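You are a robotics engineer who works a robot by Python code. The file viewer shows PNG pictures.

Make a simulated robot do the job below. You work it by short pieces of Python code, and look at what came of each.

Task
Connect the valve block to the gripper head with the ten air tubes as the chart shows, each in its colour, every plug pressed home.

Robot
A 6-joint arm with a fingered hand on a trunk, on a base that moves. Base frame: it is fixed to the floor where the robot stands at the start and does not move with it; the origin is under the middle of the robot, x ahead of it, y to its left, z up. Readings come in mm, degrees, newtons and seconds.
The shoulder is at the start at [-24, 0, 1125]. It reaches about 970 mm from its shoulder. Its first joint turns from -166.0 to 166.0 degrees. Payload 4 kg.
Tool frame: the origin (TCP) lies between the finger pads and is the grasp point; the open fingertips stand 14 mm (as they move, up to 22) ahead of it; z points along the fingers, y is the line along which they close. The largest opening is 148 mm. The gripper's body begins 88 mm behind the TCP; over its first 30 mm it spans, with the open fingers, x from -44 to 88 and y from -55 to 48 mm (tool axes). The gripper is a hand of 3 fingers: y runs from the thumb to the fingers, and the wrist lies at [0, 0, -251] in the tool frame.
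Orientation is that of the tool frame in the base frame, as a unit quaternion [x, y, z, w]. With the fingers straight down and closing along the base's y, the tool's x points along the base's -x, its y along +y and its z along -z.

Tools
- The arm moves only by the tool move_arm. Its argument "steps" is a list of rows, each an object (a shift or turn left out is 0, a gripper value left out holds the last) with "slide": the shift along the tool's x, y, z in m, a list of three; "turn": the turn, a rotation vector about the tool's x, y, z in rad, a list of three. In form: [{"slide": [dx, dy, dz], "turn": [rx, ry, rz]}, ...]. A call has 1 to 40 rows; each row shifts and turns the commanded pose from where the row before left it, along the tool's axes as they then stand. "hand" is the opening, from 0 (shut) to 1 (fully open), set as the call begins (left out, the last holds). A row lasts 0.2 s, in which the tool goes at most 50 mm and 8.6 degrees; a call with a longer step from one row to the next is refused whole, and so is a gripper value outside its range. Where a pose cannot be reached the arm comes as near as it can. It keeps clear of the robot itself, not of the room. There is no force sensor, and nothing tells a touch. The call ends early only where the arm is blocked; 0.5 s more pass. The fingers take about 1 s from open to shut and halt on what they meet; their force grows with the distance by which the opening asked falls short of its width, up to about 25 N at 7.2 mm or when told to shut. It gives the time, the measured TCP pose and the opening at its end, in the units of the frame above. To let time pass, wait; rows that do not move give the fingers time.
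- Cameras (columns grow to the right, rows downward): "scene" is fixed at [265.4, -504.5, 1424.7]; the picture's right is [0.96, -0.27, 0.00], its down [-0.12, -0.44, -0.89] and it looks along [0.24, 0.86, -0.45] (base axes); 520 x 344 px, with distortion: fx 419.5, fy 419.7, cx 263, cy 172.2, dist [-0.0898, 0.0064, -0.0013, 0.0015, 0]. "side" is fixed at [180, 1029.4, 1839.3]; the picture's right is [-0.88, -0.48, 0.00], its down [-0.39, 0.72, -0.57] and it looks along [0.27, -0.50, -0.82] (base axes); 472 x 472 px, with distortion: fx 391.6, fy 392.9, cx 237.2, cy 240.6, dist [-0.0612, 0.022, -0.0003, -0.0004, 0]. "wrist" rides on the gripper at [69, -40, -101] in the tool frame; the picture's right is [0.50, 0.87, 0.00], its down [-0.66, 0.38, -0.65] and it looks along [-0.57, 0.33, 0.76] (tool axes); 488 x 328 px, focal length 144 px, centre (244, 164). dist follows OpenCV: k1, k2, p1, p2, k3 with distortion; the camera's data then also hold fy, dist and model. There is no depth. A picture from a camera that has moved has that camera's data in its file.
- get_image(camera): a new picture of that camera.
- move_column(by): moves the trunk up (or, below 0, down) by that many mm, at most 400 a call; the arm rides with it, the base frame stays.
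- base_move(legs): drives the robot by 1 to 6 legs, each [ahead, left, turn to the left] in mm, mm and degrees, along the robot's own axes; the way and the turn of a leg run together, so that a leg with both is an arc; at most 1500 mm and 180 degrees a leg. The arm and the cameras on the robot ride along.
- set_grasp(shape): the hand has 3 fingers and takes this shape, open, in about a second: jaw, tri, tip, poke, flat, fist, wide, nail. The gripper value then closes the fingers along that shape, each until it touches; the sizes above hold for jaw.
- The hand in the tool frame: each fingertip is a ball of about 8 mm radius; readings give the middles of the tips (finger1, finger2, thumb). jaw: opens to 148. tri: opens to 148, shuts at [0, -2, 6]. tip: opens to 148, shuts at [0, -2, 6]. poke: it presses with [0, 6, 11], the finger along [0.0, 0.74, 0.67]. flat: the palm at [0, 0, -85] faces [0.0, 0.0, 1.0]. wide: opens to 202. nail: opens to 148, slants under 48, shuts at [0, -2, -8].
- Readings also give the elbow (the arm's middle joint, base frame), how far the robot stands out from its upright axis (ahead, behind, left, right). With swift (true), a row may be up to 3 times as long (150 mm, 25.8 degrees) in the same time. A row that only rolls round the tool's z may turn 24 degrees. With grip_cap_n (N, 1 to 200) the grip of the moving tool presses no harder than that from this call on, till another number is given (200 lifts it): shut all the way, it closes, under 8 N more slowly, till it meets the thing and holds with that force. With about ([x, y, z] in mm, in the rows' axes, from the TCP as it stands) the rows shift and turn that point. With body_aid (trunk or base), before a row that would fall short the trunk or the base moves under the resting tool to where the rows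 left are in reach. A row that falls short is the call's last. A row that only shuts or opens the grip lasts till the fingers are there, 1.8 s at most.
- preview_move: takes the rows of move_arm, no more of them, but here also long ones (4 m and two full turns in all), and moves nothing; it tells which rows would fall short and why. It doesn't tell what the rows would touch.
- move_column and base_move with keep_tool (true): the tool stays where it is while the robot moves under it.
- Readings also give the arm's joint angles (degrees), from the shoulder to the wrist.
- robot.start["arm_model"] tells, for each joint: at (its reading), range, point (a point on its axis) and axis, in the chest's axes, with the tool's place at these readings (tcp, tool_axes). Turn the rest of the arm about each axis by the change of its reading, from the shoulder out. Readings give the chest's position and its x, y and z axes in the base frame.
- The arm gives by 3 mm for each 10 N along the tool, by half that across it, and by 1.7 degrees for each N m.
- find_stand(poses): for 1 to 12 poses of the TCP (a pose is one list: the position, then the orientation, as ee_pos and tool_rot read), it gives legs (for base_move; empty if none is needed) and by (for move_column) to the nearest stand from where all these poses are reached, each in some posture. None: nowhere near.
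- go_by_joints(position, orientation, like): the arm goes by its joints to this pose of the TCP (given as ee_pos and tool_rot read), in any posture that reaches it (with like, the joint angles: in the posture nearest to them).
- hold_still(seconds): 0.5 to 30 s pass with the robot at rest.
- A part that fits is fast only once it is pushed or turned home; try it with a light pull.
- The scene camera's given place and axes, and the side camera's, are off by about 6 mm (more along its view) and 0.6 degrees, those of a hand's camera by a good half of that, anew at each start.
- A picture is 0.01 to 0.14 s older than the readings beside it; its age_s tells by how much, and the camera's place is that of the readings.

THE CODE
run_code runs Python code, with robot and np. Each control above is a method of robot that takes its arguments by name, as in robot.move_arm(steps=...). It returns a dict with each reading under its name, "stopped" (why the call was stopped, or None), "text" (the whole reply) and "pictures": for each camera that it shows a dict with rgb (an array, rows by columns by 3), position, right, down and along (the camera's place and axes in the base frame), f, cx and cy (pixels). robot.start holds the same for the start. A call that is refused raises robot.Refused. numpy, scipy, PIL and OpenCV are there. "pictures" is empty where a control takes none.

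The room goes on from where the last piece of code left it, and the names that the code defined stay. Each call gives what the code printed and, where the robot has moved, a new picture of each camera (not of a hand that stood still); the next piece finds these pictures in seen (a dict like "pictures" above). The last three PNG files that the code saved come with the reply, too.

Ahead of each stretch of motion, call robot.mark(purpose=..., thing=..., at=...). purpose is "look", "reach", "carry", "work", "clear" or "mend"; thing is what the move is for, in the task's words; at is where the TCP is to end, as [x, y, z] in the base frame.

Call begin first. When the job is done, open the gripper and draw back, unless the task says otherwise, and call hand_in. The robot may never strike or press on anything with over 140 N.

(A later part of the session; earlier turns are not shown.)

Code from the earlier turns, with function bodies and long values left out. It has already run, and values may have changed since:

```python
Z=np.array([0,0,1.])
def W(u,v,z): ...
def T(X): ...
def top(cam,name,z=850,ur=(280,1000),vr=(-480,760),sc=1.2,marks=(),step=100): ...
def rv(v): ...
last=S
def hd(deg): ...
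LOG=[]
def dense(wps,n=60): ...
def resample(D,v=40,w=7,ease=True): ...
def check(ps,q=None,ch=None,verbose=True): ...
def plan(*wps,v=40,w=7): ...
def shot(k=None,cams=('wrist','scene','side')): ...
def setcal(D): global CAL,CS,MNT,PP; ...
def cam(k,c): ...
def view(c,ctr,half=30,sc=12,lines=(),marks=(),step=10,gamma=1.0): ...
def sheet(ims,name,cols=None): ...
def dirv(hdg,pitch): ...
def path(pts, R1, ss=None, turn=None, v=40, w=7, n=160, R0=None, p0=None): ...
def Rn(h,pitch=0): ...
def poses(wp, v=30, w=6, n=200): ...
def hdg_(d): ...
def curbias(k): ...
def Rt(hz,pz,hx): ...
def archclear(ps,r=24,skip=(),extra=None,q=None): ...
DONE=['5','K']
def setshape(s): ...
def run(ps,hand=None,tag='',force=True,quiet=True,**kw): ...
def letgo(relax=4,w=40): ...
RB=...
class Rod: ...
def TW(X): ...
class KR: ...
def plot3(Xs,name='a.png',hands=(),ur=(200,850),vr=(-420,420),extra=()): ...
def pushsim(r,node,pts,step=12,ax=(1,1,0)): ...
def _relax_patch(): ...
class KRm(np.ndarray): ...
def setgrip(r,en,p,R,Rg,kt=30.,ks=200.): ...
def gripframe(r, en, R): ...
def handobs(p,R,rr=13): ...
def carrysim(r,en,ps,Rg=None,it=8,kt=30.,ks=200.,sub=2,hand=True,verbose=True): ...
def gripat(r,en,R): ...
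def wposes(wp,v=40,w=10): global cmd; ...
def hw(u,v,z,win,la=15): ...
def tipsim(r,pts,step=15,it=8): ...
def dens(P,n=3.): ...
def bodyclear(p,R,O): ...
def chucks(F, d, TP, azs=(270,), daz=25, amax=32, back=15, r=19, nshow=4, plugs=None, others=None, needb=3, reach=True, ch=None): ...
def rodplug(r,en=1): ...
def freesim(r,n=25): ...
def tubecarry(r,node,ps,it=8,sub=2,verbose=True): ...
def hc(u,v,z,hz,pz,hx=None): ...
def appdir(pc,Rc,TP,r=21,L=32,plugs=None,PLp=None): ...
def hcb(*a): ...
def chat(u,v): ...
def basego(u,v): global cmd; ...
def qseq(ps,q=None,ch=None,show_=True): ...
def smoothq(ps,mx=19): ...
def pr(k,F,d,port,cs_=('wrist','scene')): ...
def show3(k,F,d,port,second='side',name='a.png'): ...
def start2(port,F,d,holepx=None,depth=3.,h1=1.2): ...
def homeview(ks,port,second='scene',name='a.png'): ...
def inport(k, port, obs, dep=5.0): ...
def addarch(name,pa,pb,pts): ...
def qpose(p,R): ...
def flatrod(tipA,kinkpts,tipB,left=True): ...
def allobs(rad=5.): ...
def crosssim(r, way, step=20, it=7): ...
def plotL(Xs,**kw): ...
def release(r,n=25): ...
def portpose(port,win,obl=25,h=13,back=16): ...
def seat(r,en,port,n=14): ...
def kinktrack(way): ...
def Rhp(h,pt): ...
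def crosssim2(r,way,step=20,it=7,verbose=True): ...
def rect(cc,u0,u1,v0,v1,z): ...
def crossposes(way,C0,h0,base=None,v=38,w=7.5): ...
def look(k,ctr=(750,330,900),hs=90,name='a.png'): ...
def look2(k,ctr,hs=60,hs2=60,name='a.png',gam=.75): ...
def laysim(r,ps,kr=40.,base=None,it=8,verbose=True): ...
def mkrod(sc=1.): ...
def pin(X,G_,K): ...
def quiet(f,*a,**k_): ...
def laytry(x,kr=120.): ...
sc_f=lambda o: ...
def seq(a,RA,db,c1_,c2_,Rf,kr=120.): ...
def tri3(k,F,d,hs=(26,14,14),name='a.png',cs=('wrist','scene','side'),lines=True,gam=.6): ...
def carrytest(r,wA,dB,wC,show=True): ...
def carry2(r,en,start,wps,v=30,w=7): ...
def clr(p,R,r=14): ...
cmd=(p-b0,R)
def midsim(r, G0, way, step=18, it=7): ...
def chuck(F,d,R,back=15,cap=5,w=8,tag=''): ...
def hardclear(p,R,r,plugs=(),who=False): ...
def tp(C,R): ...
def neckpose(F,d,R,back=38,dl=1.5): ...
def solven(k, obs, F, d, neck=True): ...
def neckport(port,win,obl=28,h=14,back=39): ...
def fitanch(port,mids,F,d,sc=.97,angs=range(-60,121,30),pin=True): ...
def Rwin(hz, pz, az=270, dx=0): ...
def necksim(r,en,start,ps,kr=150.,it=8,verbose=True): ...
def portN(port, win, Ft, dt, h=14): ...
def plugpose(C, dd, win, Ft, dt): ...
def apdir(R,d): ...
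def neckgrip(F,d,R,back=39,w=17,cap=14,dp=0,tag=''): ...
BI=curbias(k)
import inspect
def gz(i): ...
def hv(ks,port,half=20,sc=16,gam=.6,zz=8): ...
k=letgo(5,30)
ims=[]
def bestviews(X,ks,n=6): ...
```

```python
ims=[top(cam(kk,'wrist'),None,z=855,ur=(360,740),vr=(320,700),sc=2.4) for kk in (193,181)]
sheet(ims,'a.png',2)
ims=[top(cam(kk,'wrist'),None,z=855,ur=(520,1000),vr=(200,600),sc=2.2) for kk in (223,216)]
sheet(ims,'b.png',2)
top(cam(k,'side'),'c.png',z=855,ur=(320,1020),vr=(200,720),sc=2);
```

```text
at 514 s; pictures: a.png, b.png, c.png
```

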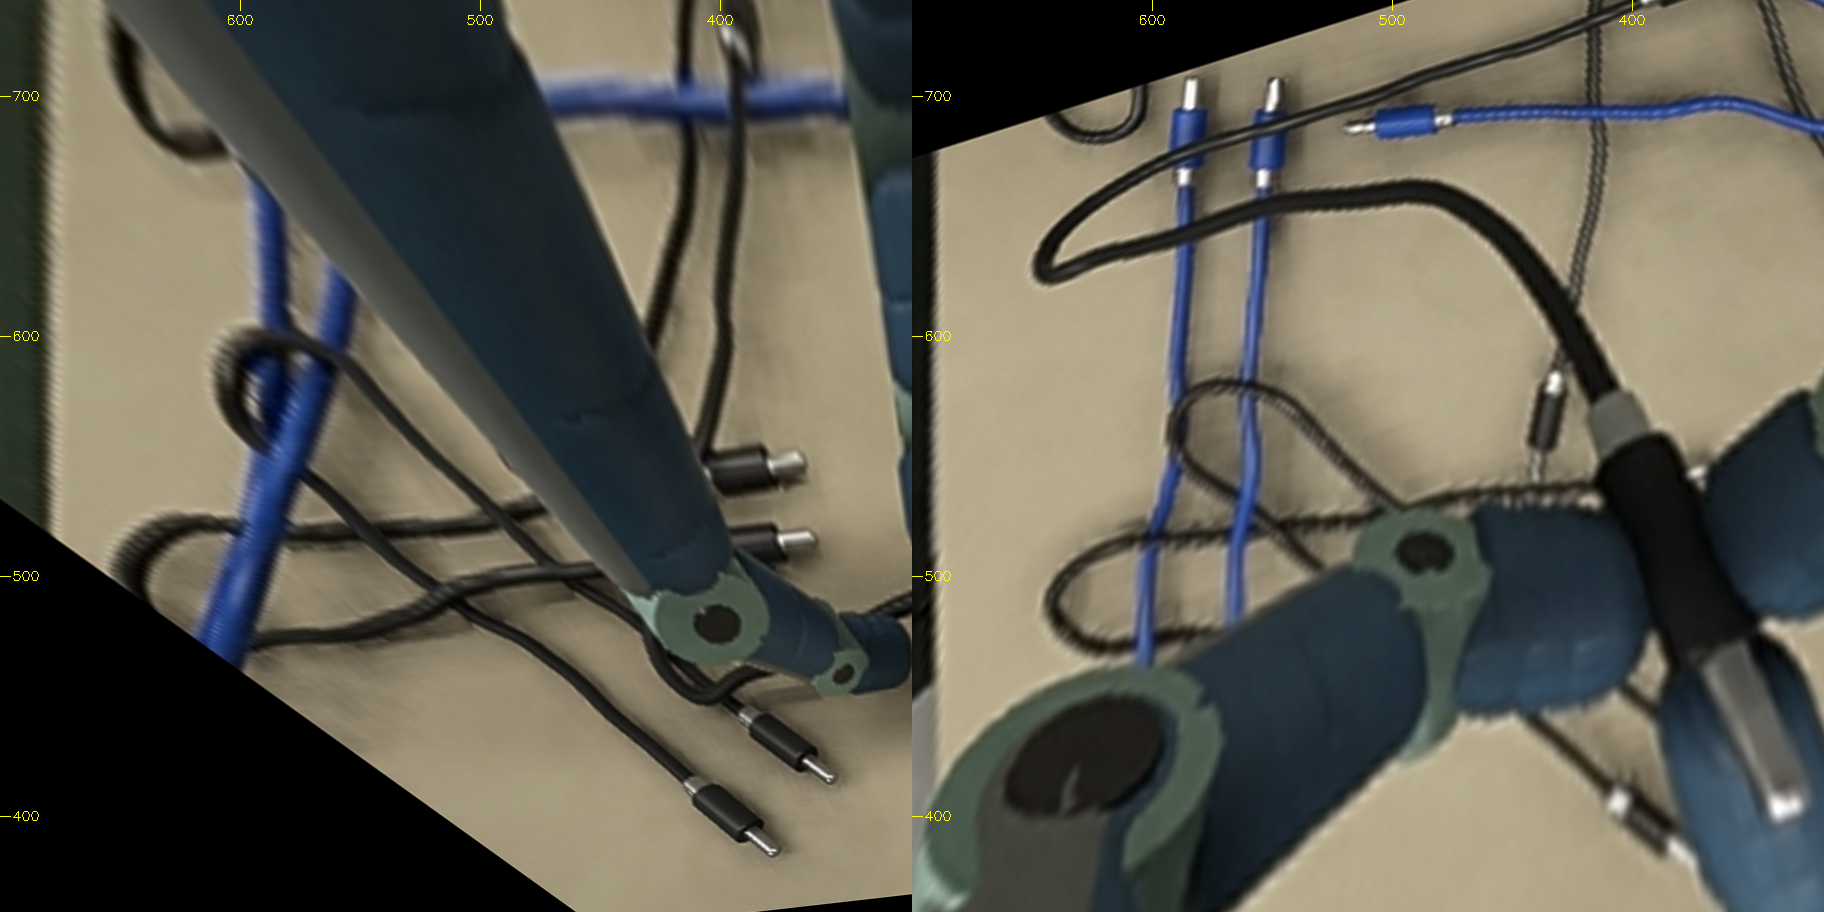

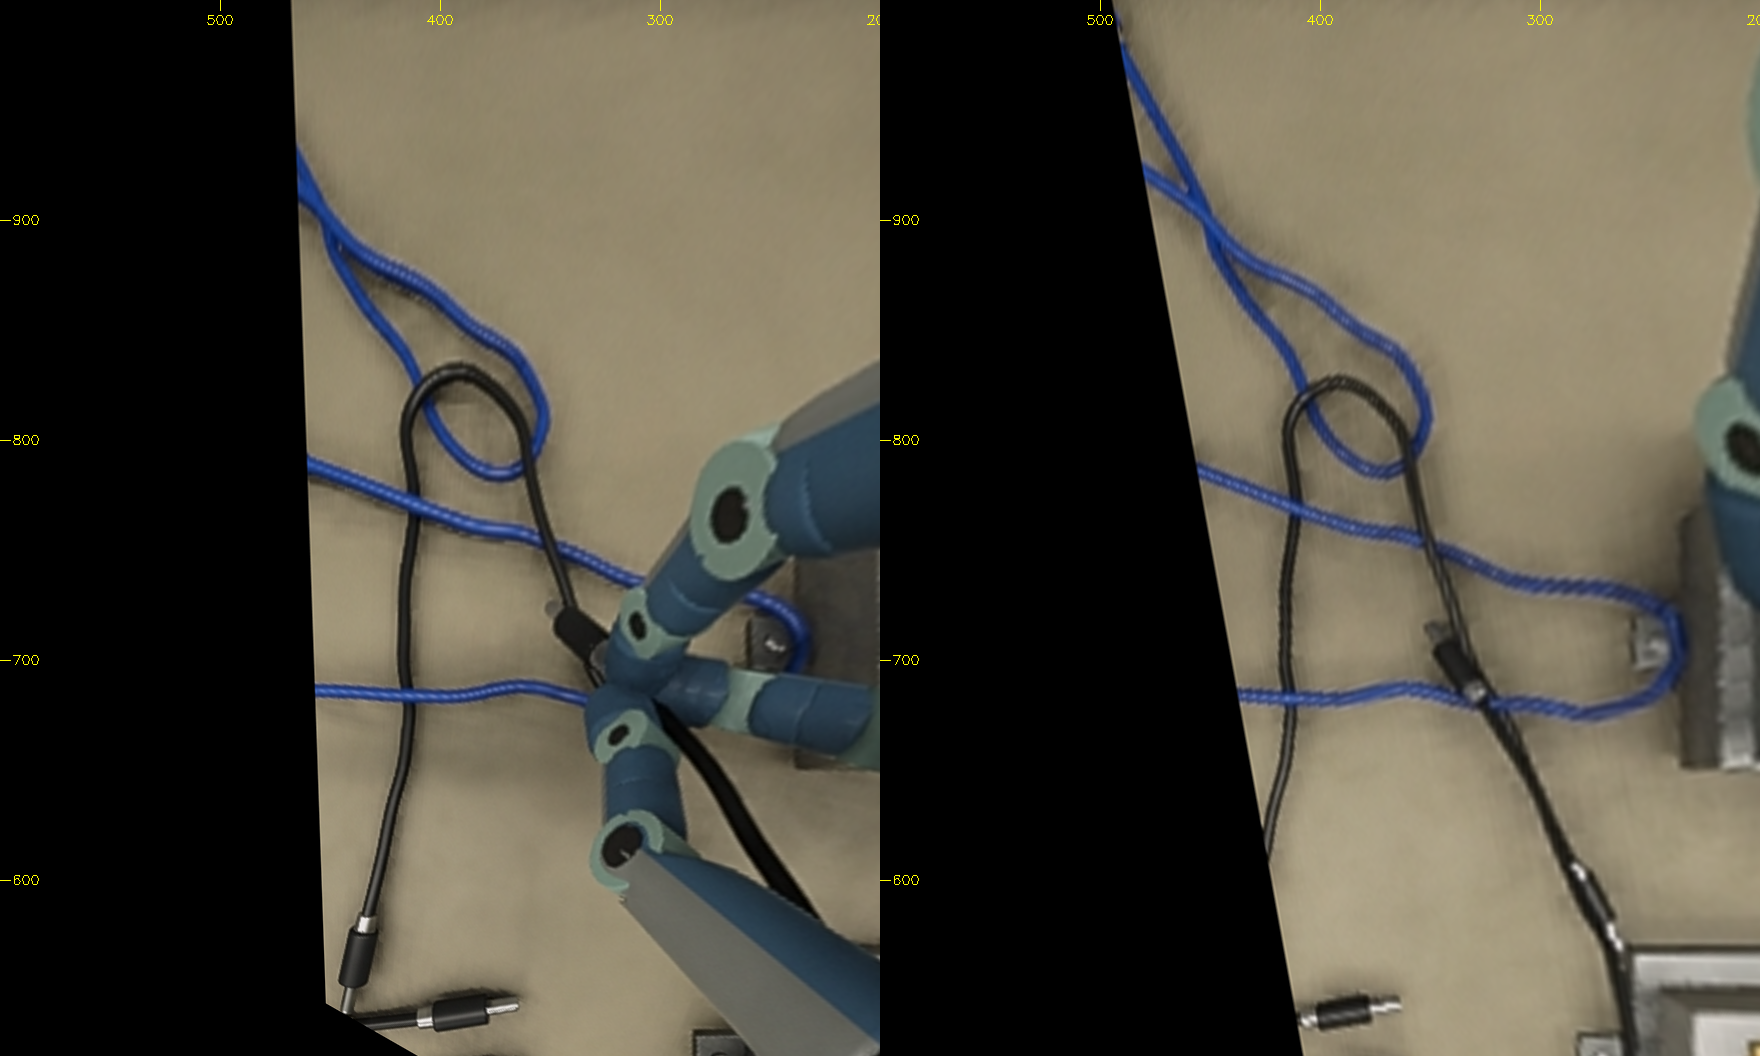

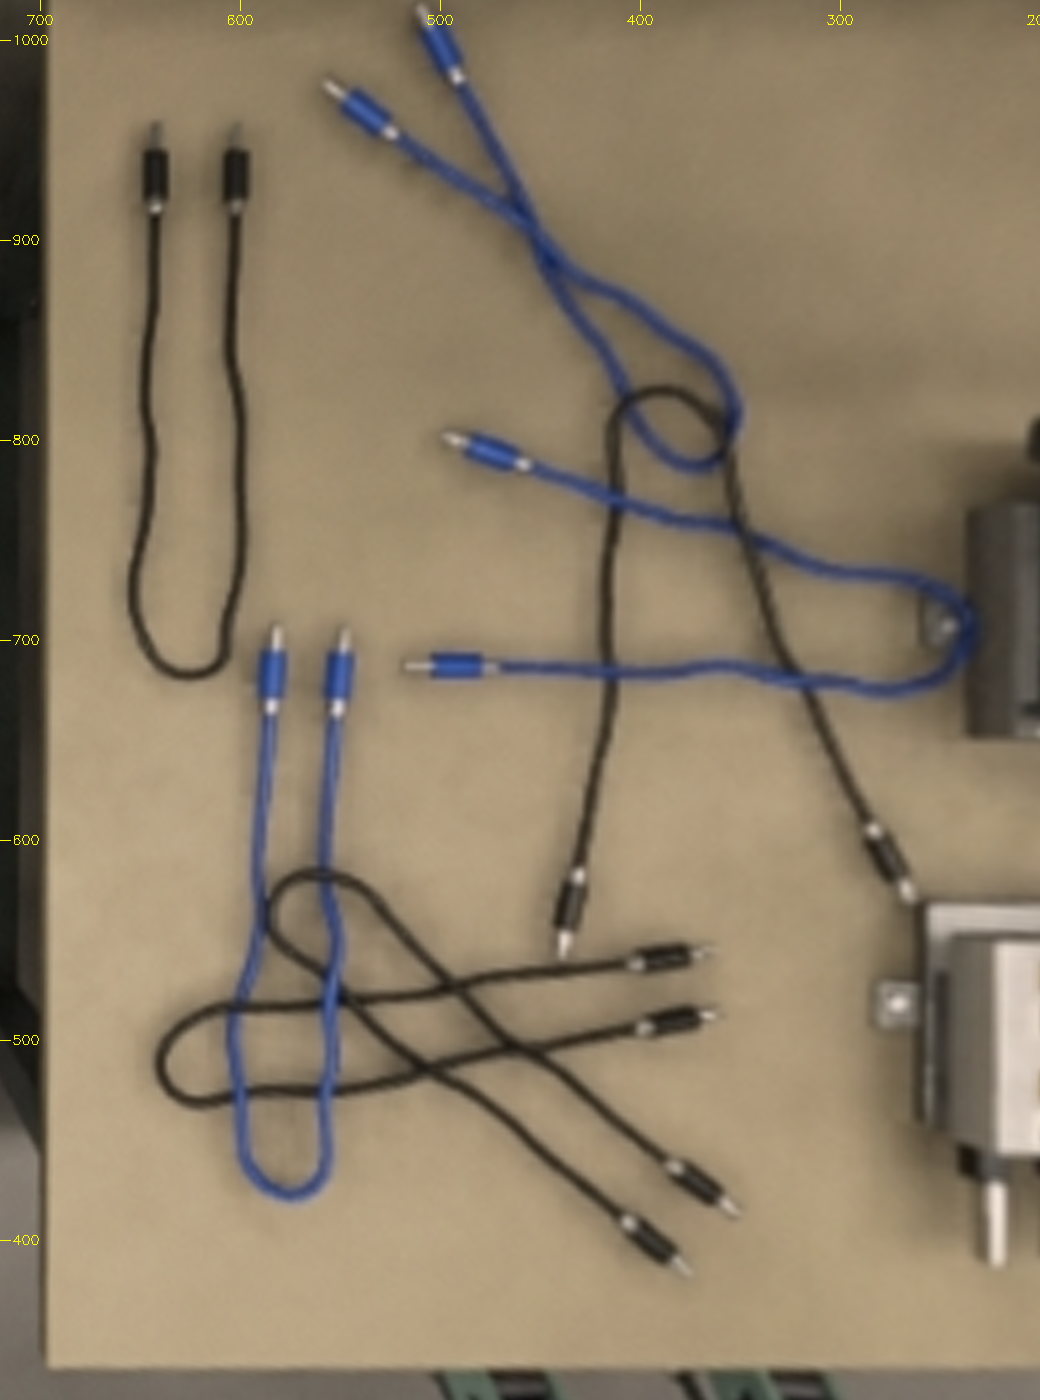

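```python
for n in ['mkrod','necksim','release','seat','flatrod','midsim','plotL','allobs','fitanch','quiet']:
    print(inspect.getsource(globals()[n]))
r=mkrod(.97); print(type(r),[m for m in dir(r) if not m.startswith('__')])
```

```text
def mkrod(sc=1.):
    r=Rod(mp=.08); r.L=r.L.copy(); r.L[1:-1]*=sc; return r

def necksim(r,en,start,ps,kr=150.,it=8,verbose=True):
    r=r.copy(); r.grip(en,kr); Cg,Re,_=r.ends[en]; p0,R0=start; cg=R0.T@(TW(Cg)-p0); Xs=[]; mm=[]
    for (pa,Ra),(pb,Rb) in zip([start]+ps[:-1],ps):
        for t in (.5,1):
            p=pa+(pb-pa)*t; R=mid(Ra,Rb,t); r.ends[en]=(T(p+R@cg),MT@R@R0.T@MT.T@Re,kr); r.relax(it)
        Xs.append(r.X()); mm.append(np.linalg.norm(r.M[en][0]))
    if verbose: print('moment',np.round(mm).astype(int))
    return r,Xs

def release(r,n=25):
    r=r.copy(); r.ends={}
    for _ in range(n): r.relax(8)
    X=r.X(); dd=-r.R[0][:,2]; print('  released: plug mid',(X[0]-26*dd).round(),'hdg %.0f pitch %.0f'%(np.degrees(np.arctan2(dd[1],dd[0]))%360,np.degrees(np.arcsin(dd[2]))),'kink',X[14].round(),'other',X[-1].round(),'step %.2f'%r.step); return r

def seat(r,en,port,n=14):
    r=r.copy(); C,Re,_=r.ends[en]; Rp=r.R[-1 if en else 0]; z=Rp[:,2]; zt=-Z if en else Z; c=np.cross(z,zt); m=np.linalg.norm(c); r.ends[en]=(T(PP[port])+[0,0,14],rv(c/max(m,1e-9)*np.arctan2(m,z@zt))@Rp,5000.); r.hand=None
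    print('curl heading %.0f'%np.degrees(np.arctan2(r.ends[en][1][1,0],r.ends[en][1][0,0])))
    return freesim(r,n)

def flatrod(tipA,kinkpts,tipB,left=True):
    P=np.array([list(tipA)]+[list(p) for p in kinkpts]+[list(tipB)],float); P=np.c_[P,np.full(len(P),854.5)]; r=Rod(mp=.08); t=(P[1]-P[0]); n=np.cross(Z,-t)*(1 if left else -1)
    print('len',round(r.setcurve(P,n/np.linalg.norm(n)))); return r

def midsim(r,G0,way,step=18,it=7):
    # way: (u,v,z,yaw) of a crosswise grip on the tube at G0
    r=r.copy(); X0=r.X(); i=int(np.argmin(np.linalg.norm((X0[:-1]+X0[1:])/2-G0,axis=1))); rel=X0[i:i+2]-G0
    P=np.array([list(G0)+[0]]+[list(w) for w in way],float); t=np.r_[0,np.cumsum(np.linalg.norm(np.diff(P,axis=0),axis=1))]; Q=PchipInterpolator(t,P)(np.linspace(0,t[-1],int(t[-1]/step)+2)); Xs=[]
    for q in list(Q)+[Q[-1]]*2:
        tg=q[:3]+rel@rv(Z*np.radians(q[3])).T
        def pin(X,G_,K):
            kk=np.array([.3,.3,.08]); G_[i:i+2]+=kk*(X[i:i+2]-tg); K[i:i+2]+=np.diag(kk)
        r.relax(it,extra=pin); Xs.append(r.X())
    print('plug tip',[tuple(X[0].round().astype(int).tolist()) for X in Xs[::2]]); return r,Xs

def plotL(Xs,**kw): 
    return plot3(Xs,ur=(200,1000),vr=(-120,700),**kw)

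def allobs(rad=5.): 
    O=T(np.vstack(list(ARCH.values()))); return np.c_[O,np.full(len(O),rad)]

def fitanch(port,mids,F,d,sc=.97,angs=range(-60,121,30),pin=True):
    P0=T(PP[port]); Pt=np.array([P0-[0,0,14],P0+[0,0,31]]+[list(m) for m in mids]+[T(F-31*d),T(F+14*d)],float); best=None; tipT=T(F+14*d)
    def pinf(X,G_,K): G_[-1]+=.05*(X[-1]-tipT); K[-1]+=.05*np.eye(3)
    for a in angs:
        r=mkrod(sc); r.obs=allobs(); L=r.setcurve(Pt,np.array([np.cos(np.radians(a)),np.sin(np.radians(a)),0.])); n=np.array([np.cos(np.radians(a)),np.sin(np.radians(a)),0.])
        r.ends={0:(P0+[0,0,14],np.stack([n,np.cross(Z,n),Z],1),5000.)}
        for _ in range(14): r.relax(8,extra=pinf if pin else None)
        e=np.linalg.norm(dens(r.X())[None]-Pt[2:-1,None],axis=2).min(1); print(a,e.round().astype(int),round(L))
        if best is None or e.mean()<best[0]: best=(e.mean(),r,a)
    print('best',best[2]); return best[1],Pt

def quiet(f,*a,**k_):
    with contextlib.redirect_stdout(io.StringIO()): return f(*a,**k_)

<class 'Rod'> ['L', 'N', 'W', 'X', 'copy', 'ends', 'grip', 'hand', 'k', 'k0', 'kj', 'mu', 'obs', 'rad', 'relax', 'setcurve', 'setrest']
at 514 s; pictures: none, as the robot has not moved
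```

```python
print(RB)
top(cam(k,'side'),'a.png',z=853.5,ur=(640,980),vr=(540,700),sc=4,step=20);
print(last['trunk travel left (down, up)'],last['chest position'])
```

```text
[((448, -60, 800), (551, 256, 906)), ((458, -70, 800), (573, 258, 862)), ((650, -43, 800), (773, 237, 941)), ((405, -50, 800), (450, 245, 888)), ((335, -500, 818), (1040, 690, 850.3))]
[-275.0, 42.0] [-16.4, 256.8, 1130.2]
at 514 s; pictures: a.png
```

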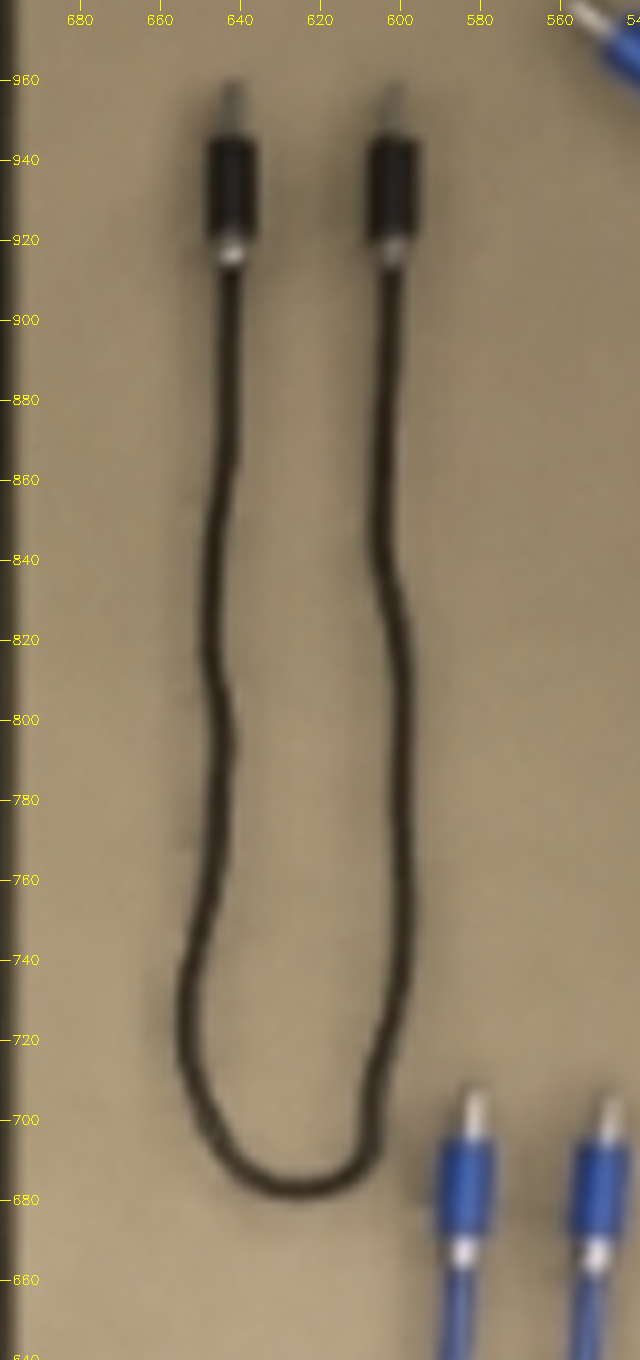

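```python
addarch('2F','2','F',[(730,200,1040),(690,215,1110),(630,215,1140),(570,170,1100),(542,115,1020)])
def staged(v0,over=78,sc=.97,hdg=180,gap=40):
    # hairpin lying with both plugs over the front edge; end 0 is the right-hand plug when hdg=180
    a=hd(hdg); a=T(a)[:2]; n=np.array([-a[1],a[0]]); E=np.array([335,v0]); tip=E+a*over; ap=tip-a*277
    r=mkrod(sc); P=[tip+n*gap/2,ap+a*60+n*24,ap+a*15+n*19,ap,ap+a*15-n*19,ap+a*60-n*24,tip-n*gap/2]; P=np.c_[np.array(P),np.full(7,854.5)]
    r.setcurve(P,np.r_[-n,0]); r.obs=allobs()
    for _ in range(14): r.relax(8)
    return r
def plugof(r,en):
    X=r.X(); dd=-r.R[0][:,2] if en==0 else r.R[-1][:,2]; tip=X[0] if en==0 else X[-1]; return TW(tip-14*dd),TW(dd)
def hp(d): return round(float(hdg_(d))),round(float(np.degrees(np.arcsin(d[2]))))
rs=staged(315)
for en in (0,1):
    F_,d_=plugof(rs,en); print(en,T(F_).round(),hp(d_))
print(rs.X()[14].round())
def simfirst(rs,en,port,win,obl=28,via=None,az=270):
    F_,d_=plugof(rs,en); h_,p_=hp(d_); R=Rwin(h_,p_-obl,az); p0,R0=neckpose(F_,d_,R,back=42); Ft_=R.T@(F_-p0); dt_=R.T@d_
    P=T(PP[port]); f=T(F_)
    wp=[plugpose(W(f[0]+25,f[1]-5,f[2]+70),dirv(h_,p_-15),h_+180+.15*win,Ft_,dt_),plugpose(W(*(via or (400,(f[1]+P[1])/2,975))),dirv(h_,-78),.6*win,Ft_,dt_),portN(port,win,Ft_,dt_,h=16),portN(port,win,Ft_,dt_,h=0)]
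    ps=resample(dense([(p0,R0)]+wp),22,7)
    r,Xs=necksim(rs,en,(p0,R0),ps,verbose=False); r=quiet(seat,r,en,port); F2,d2=plugof(r,1-en); print('end',en,'win',win,'other plug',T(F2).round(),hp(d2),'kink',r.X()[14].round()); return r,Xs
out=[]
for en,win in ((1,60),(1,15),(0,-60),(0,0),(0,45)):
    r_,Xs=simfirst(rs,en,'E',win); out.append(r_.X() if en==0 else r_.X()[::-1])
plot3(out,ur=(200,850),vr=(-200,600));
```

```text
2F length 480
0 [276. 292. 827.] (180, -22)
1 [276. 338. 827.] (180, -22)
[534. 315. 855.]
end 1 win 60 other plug [317. 299. 789.] (146, -69) kink [ 350.  242. 1040.]
end 1 win 15 other plug [320. 301. 789.] (136, -69) kink [ 325.  215. 1025.]
end 0 win -60 other plug [318. 344. 791.] (132, -64) kink [ 362.  258. 1040.]
end 0 win 0 other plug [317. 339. 791.] (135, -64) kink [ 383.  270. 1044.]
end 0 win 45 other plug [317. 333. 790.] (136, -66) kink [ 393.  276. 1044.]
at 514 s; pictures: a.png
```

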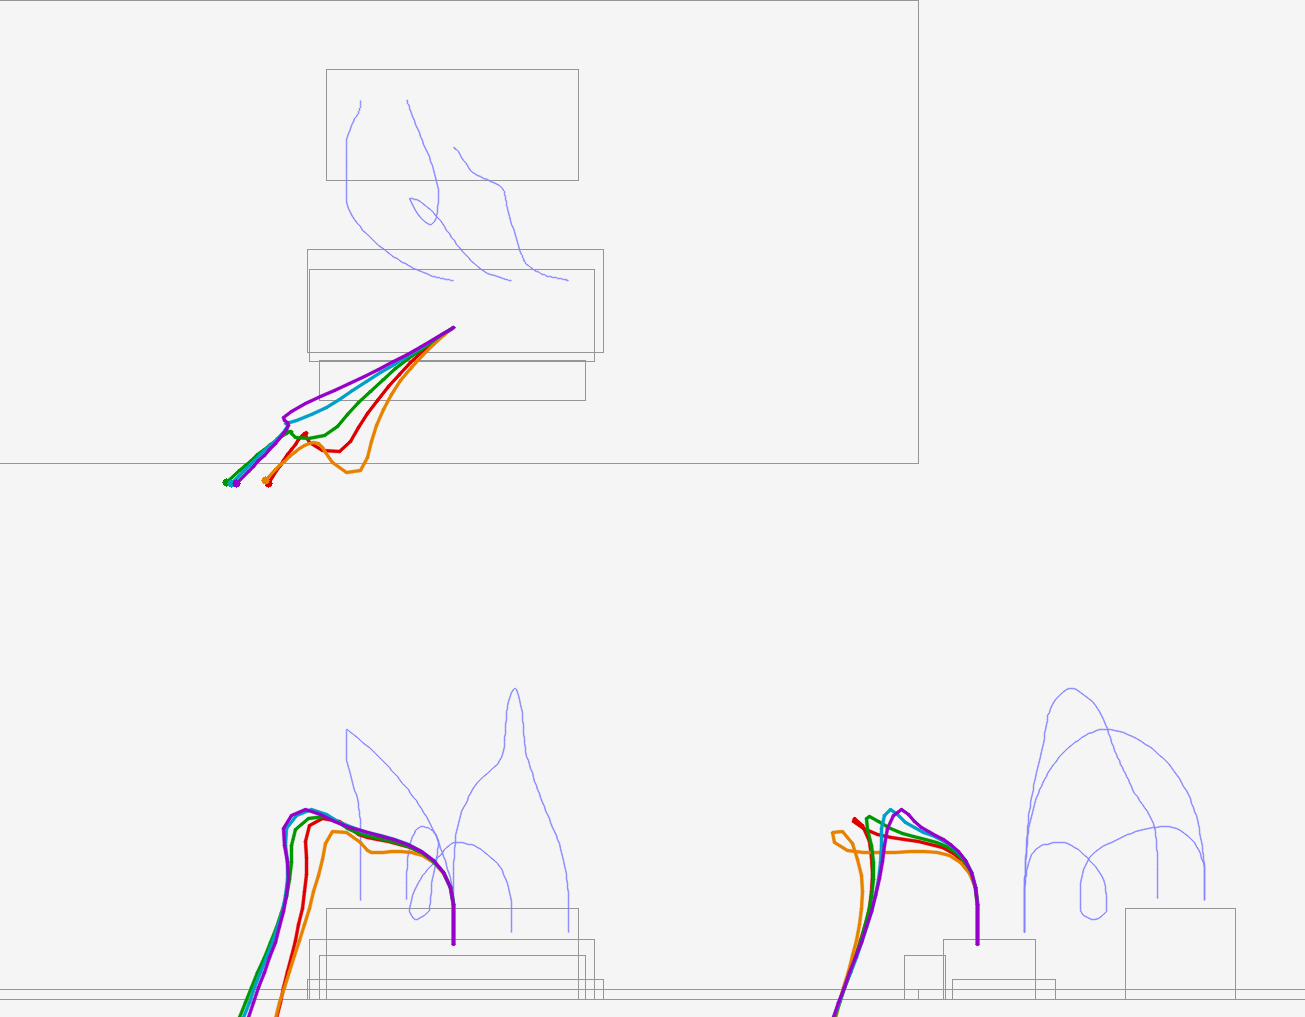

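```python
def simway(rs,en,port,way,win,obl=28,az=270,pr_=True):
    F_,d_=plugof(rs,en); h_,p_=hp(d_); R=Rwin(h_,p_-obl,az); p0,R0=neckpose(F_,d_,R,back=42); Ft_=R.T@(F_-p0); dt_=R.T@d_
    wp=[plugpose(W(*w[:3]),dirv(w[3],w[4]),w[5],Ft_,dt_) for w in way]+[portN(port,win,Ft_,dt_,h=16),portN(port,win,Ft_,dt_,h=0)]
    ps=resample(dense([(p0,R0)]+wp),22,7)
    r,Xs=necksim(rs,en,(p0,R0),ps,verbose=False); r=quiet(seat,r,en,port); F2,d2=plugof(r,1-en)
    if pr_: print('end',en,'win',win,'other plug',T(F2).round(),hp(d2),'kink',r.X()[14].round(),'\n   track',[tuple(X[0 if en else -1].round().astype(int).tolist()) for X in Xs[::3]])
    return r,Xs
rs=staged(-140); out=[]; RS=[]
for en,win in ((0,-60),(1,-30),(1,20),(0,0)):
    way=[(290,-140,900,180,-35,0),(340,-110,1010,150,-55,win*.5),(440,10,1030,110,-70,win),(486,85,975,100,-82,win)]
    r_,Xs=simway(rs,en,'E',way,win); out.append(r_.X() if en==0 else r_.X()[::-1]); RS.append(r_)
plot3(out,ur=(200,850),vr=(-400,400));
```

```text
end 0 win -60 other plug [ 319. -125.  789.] (226, -68) kink [ 338.  -42. 1035.] 
   track [(263, -119, 822), (269, -130, 811), (277, -130, 802), (285, -118, 797), (286, -108, 798), (293, -103, 792), (301, -109, 783), (304, -118, 780), (309, -127, 778)]
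end 1 win -30 other plug [ 317. -149.  791.] (226, -64) kink [ 392.  -84. 1043.] 
   track [(263, -161, 822), (270, -149, 811), (281, -140, 801), (294, -136, 793), (301, -138, 786), (307, -149, 779), (308, -162, 777), (307, -164, 779), (309, -161, 780)]
end 1 win 20 other plug [ 317. -157.  792.] (229, -63) kink [ 374.  -75. 1042.] 
   track [(263, -161, 822), (270, -149, 811), (280, -142, 801), (292, -139, 793), (298, -141, 788), (304, -150, 780), (307, -163, 778), (307, -169, 780), (310, -168, 780)]
end 0 win 0 other plug [ 324. -131.  790.] (244, -67) kink [ 309.    1. 1000.] 
   track [(263, -119, 822), (270, -131, 811), (278, -131, 802), (286, -121, 797), (285, -113, 798), (292, -107, 792), (301, -112, 783), (307, -122, 778), (315, -131, 776)]
at 514 s; pictures: a.png
```

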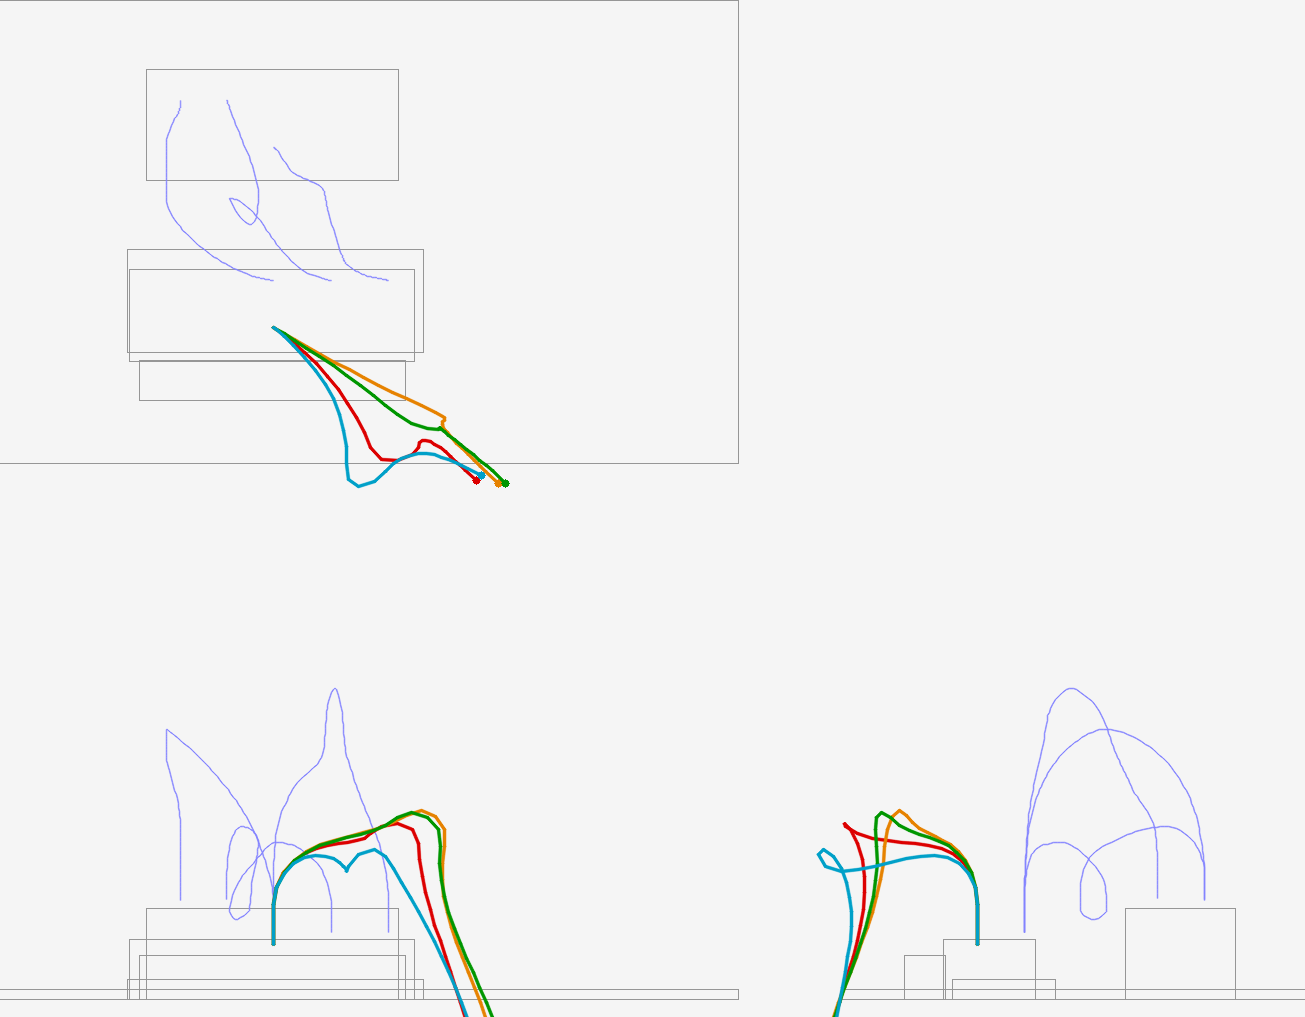

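```python
out=[]; RS=[]
for en,win in ((0,-60),(1,-30),(1,-60),(0,-20)):
    way=[(290,-140,920,180,-30,0),(330,-140,1080,170,-40,win*.3),(400,-120,1170,150,-45,win*.7),(460,-60,1130,120,-55,win),(480,40,1030,105,-72,win),(486,90,975,100,-85,win)]
    r_,Xs=simway(rs,en,'E',way,win); out.append(r_.X() if en==0 else r_.X()[::-1]); RS.append(r_)
plot3(out,ur=(200,850),vr=(-400,400));
```

```text
end 0 win -60 other plug [ 485. -121.  860.] (230, -29) kink [ 645.   -9. 1031.] 
   track [(263, -119, 822), (268, -130, 813), (277, -131, 802), (285, -124, 794), (292, -117, 790), (331, -120, 822), (462, -139, 854), (473, -141, 854), (474, -140, 853), (475, -139, 853), (475, -138, 853), (476, -136, 853)]
end 1 win -30 other plug [ 435. -182.  861.] (235, -35) kink [ 573.  -73. 1059.] 
   track [(263, -161, 822), (268, -151, 813), (277, -146, 802), (287, -146, 794), (294, -149, 789), (304, -159, 812), (423, -199, 854), (427, -199, 853), (427, -199, 853), (428, -198, 853), (428, -197, 853), (428, -195, 853)]
end 1 win -60 other plug [ 429. -185.  861.] (238, -37) kink [ 560.  -78. 1065.] 
   track [(263, -161, 822), (268, -151, 813), (278, -145, 802), (288, -146, 794), (294, -148, 789), (305, -153, 814), (419, -202, 854), (422, -202, 853), (422, -201, 853), (423, -201, 853), (423, -199, 853), (423, -198, 853)]
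end 0 win -20 other plug [ 500. -108.  861.] (231, -33) kink [ 646.    0. 1041.] 
   track [(263, -119, 822), (268, -130, 813), (277, -131, 802), (285, -125, 794), (292, -118, 790), (311, -116, 825), (471, -130, 854), (486, -131, 854), (487, -130, 853), (488, -129, 853), (489, -128, 853), (490, -124, 853)]
at 514 s; pictures: a.png
```

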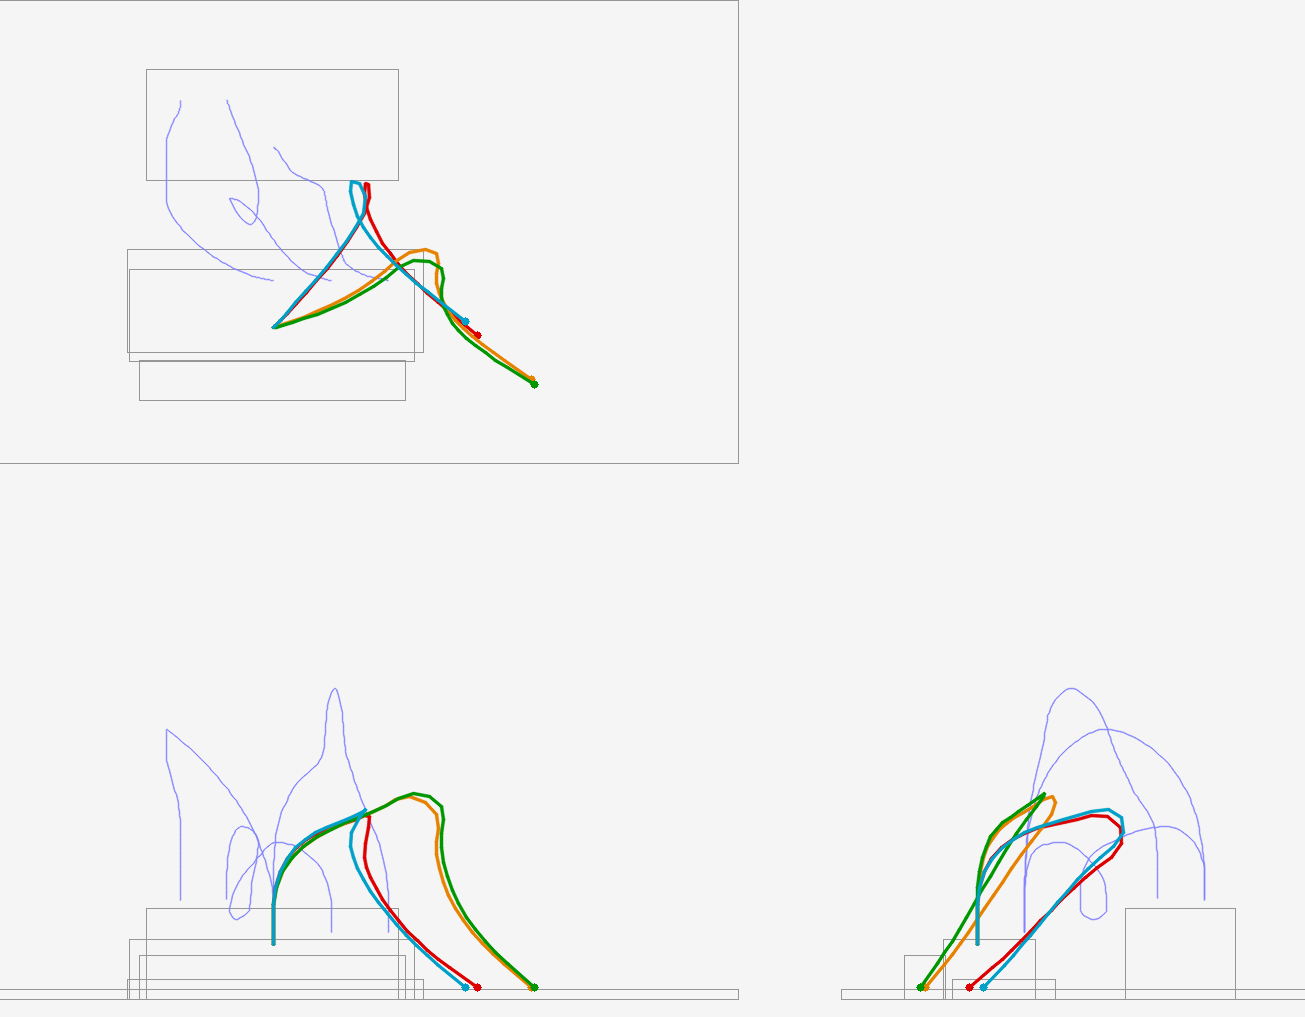

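```python
p,R=cmd
p1=p-R[:,2]*22+hd(37)*14+Z*10; p2=p1+W(10,45,25)
KA=W(682.5,625,853.3)
hov=(W(676,612,935)-BI,Rn(270))
Rm=Rt(30,-80,80)
ps=plan((p1,R),(p2,R),v=22)
ps2=path([W(745,340,1075),W(700,500,1030),hov[0]],hov[1],ss=[.12,.6,1],turn=1,R0=R,p0=p2,v=42,w=8.4)
ps=ps+ps2; print(len(ps)); qseq(ps); check(ps); print(archclear(ps,23)); print([int(hardclear(p_,R_,23,DONE)) for p_,R_ in ps])
```

```text
28
j3 [34, 13, 14, 14, 14, 14, 14, 14, 14, 15, 12, -1, -7, -11, -15, -18, -20, -23, -25, -27, -29, -31, -33, -34, -36, -37, -38, -38]
j4 [-18, -20, -19, -18, -18, -18, -17, -16, -15, -13, -13, -12, -12, -11, -10, -9, -9, -8, -8, -7, -7, -6, -6, -5, -5, -5, -5, -5]
j5 [106, 117, 118, 119, 120, 120, 120, 121, 120, 119, 120, 125, 127, 128, 128, 128, 128, 127, 127, 126, 125, 124, 122, 121, 119, 117, 116, 116]
j6 [24, 21, 22, 24, 25, 25, 30, 41, 51, 61, 70, 78, 87, 96, 106, 115, 124, 133, 143, 152, 161, 170, 179, 188, 197, 206, 212, 214]
rows 28 ik False margin -42 maxdq 21 min|j5| 106 clear 59 valve:fing q [-37.  97. -38.  -5. 116. 214.]
[8, 12, 24, 37, 45, 49, 59, 75, 93, 109, 124, 130, 136, 142, 150, 159, 167, 177, 186, 196, 206, 215, 225, 235, 245, 255, 261, 263]
[17, 37, 55, 69, 78, 81, 94, 118, 139, 156, 172, 187, 192, 189, 183, 177, 171, 165, 159, 151, 143, 133, 123, 111, 99, 86, 78, 75]
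at 514 s; pictures: none, as the robot has not moved
```

```python
p,R=cmd; P=T(p); z=R[:,2]; print(hp(z))
R1=rv(np.cross(z,-Z)/np.linalg.norm(np.cross(z,-Z))*np.radians(9))@R
R2=rv(np.cross(z,-Z)/np.linalg.norm(np.cross(z,-Z))*np.radians(20))@R
p1=p+hd(45)*22+Z*22; p2=p+hd(70)*70+Z*48
ps=poses([(p1,R1),(p2,R2)],v=24,w=5)[:-2]
ps2=path([W(745,380,1050),W(705,520,1010),hov[0]],hov[1],ss=[.25,.68,1],turn=200,R0=ps[-1][1],p0=ps[-1][0],v=42,w=8.4)
ps=ps+ps2; print(len(ps)); qseq(ps); check(ps); print(archclear(ps,23)); print([int(hardclear(p_,R_,23,DONE)) for p_,R_ in ps])
```

```text
(220, -59)
30
j3 [40, 42, 45, 49, 49, 49, 49, 50, 50, 50, 51, 51, 52, 53, 54, 55, 55, 56, 57, 58, 58, 59, 60, 60, 61, 61, 62, 62, 62, 62]
j4 [-17, -14, -11, -8, -8, -8, -7, -7, -7, -6, -6, -6, -6, -5, -5, -5, -5, -5, -5, -5, -5, -5, -5, -5, -5, -5, -5, -5, -5, -5]
j5 [101, 98, 93, 90, 90, 90, 89, 89, 88, 88, 87, 87, 86, 84, 83, 82, 81, 79, 78, 77, 76, 74, 73, 71, 70, 68, 66, 65, 64, 63]
j6 [25, 25, 26, 27, 24, 17, 11, 5, -2, -9, -15, -22, -29, -36, -43, -50, -57, -64, -72, -79, -86, -93, -100, -107, -114, -121, -128, -136, -140, -142]
rows 30 ik True margin 14 maxdq 7 min|j5| 63 clear 59 valve:fing q [ -37.   48.   62.   -5.   63. -142.]
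[7, 10, 17, 33, 42, 62, 82, 102, 114, 125, 136, 146, 155, 165, 175, 186, 197, 205, 206, 208, 212, 217, 224, 233, 243, 254, 258, 262, 264, 265]
[16, 31, 43, 59, 67, 83, 101, 119, 137, 154, 170, 181, 179, 175, 172, 167, 163, 158, 154, 149, 143, 138, 131, 123, 115, 105, 95, 84, 77, 75]
at 514 s; pictures: none, as the robot has not moved
```

```python
robot.mark(purpose='reach',thing='bend of the far-left black tube (for 7-E)',at=[float(x) for x in hov[0]])
k=run(ps,tag='toKink'); k=setshape('nail'); shot(k); LOG[k]['cmd']=cmd
cc=cam(k,'wrist'); print(cc.proj(KA), T(curbias(k)))
sheet([view(cc,cc.proj(KA),45,10,marks=[cc.proj(KA)],gamma=.8),top(cc,None,z=853.3,ur=(640,760),vr=(560,680),sc=7.5,step=20,marks=[T(KA)])],'a.png',2)
look2(k,(620,120,1030),75,75,'b.png')
```

```text
t=520.7 stop: None TCP(uvz) [674.72 612.   937.3 ] err(uvz) [ 3.78  0.02 -2.59] rot [-0.35 -0.07 -0.32] w 31.7 [[19.8, 11.2, 6.0], [-20.1, 11.9, 4.8], [0.1, -23.3, 5.9]] q [ -36.   49.   61.   -5.   64. -142.]
[231.14 122.16] [ 4.37 -0.63 -2.94]
at 522 s; pictures: scene, wrist, side, a.png, b.png
```

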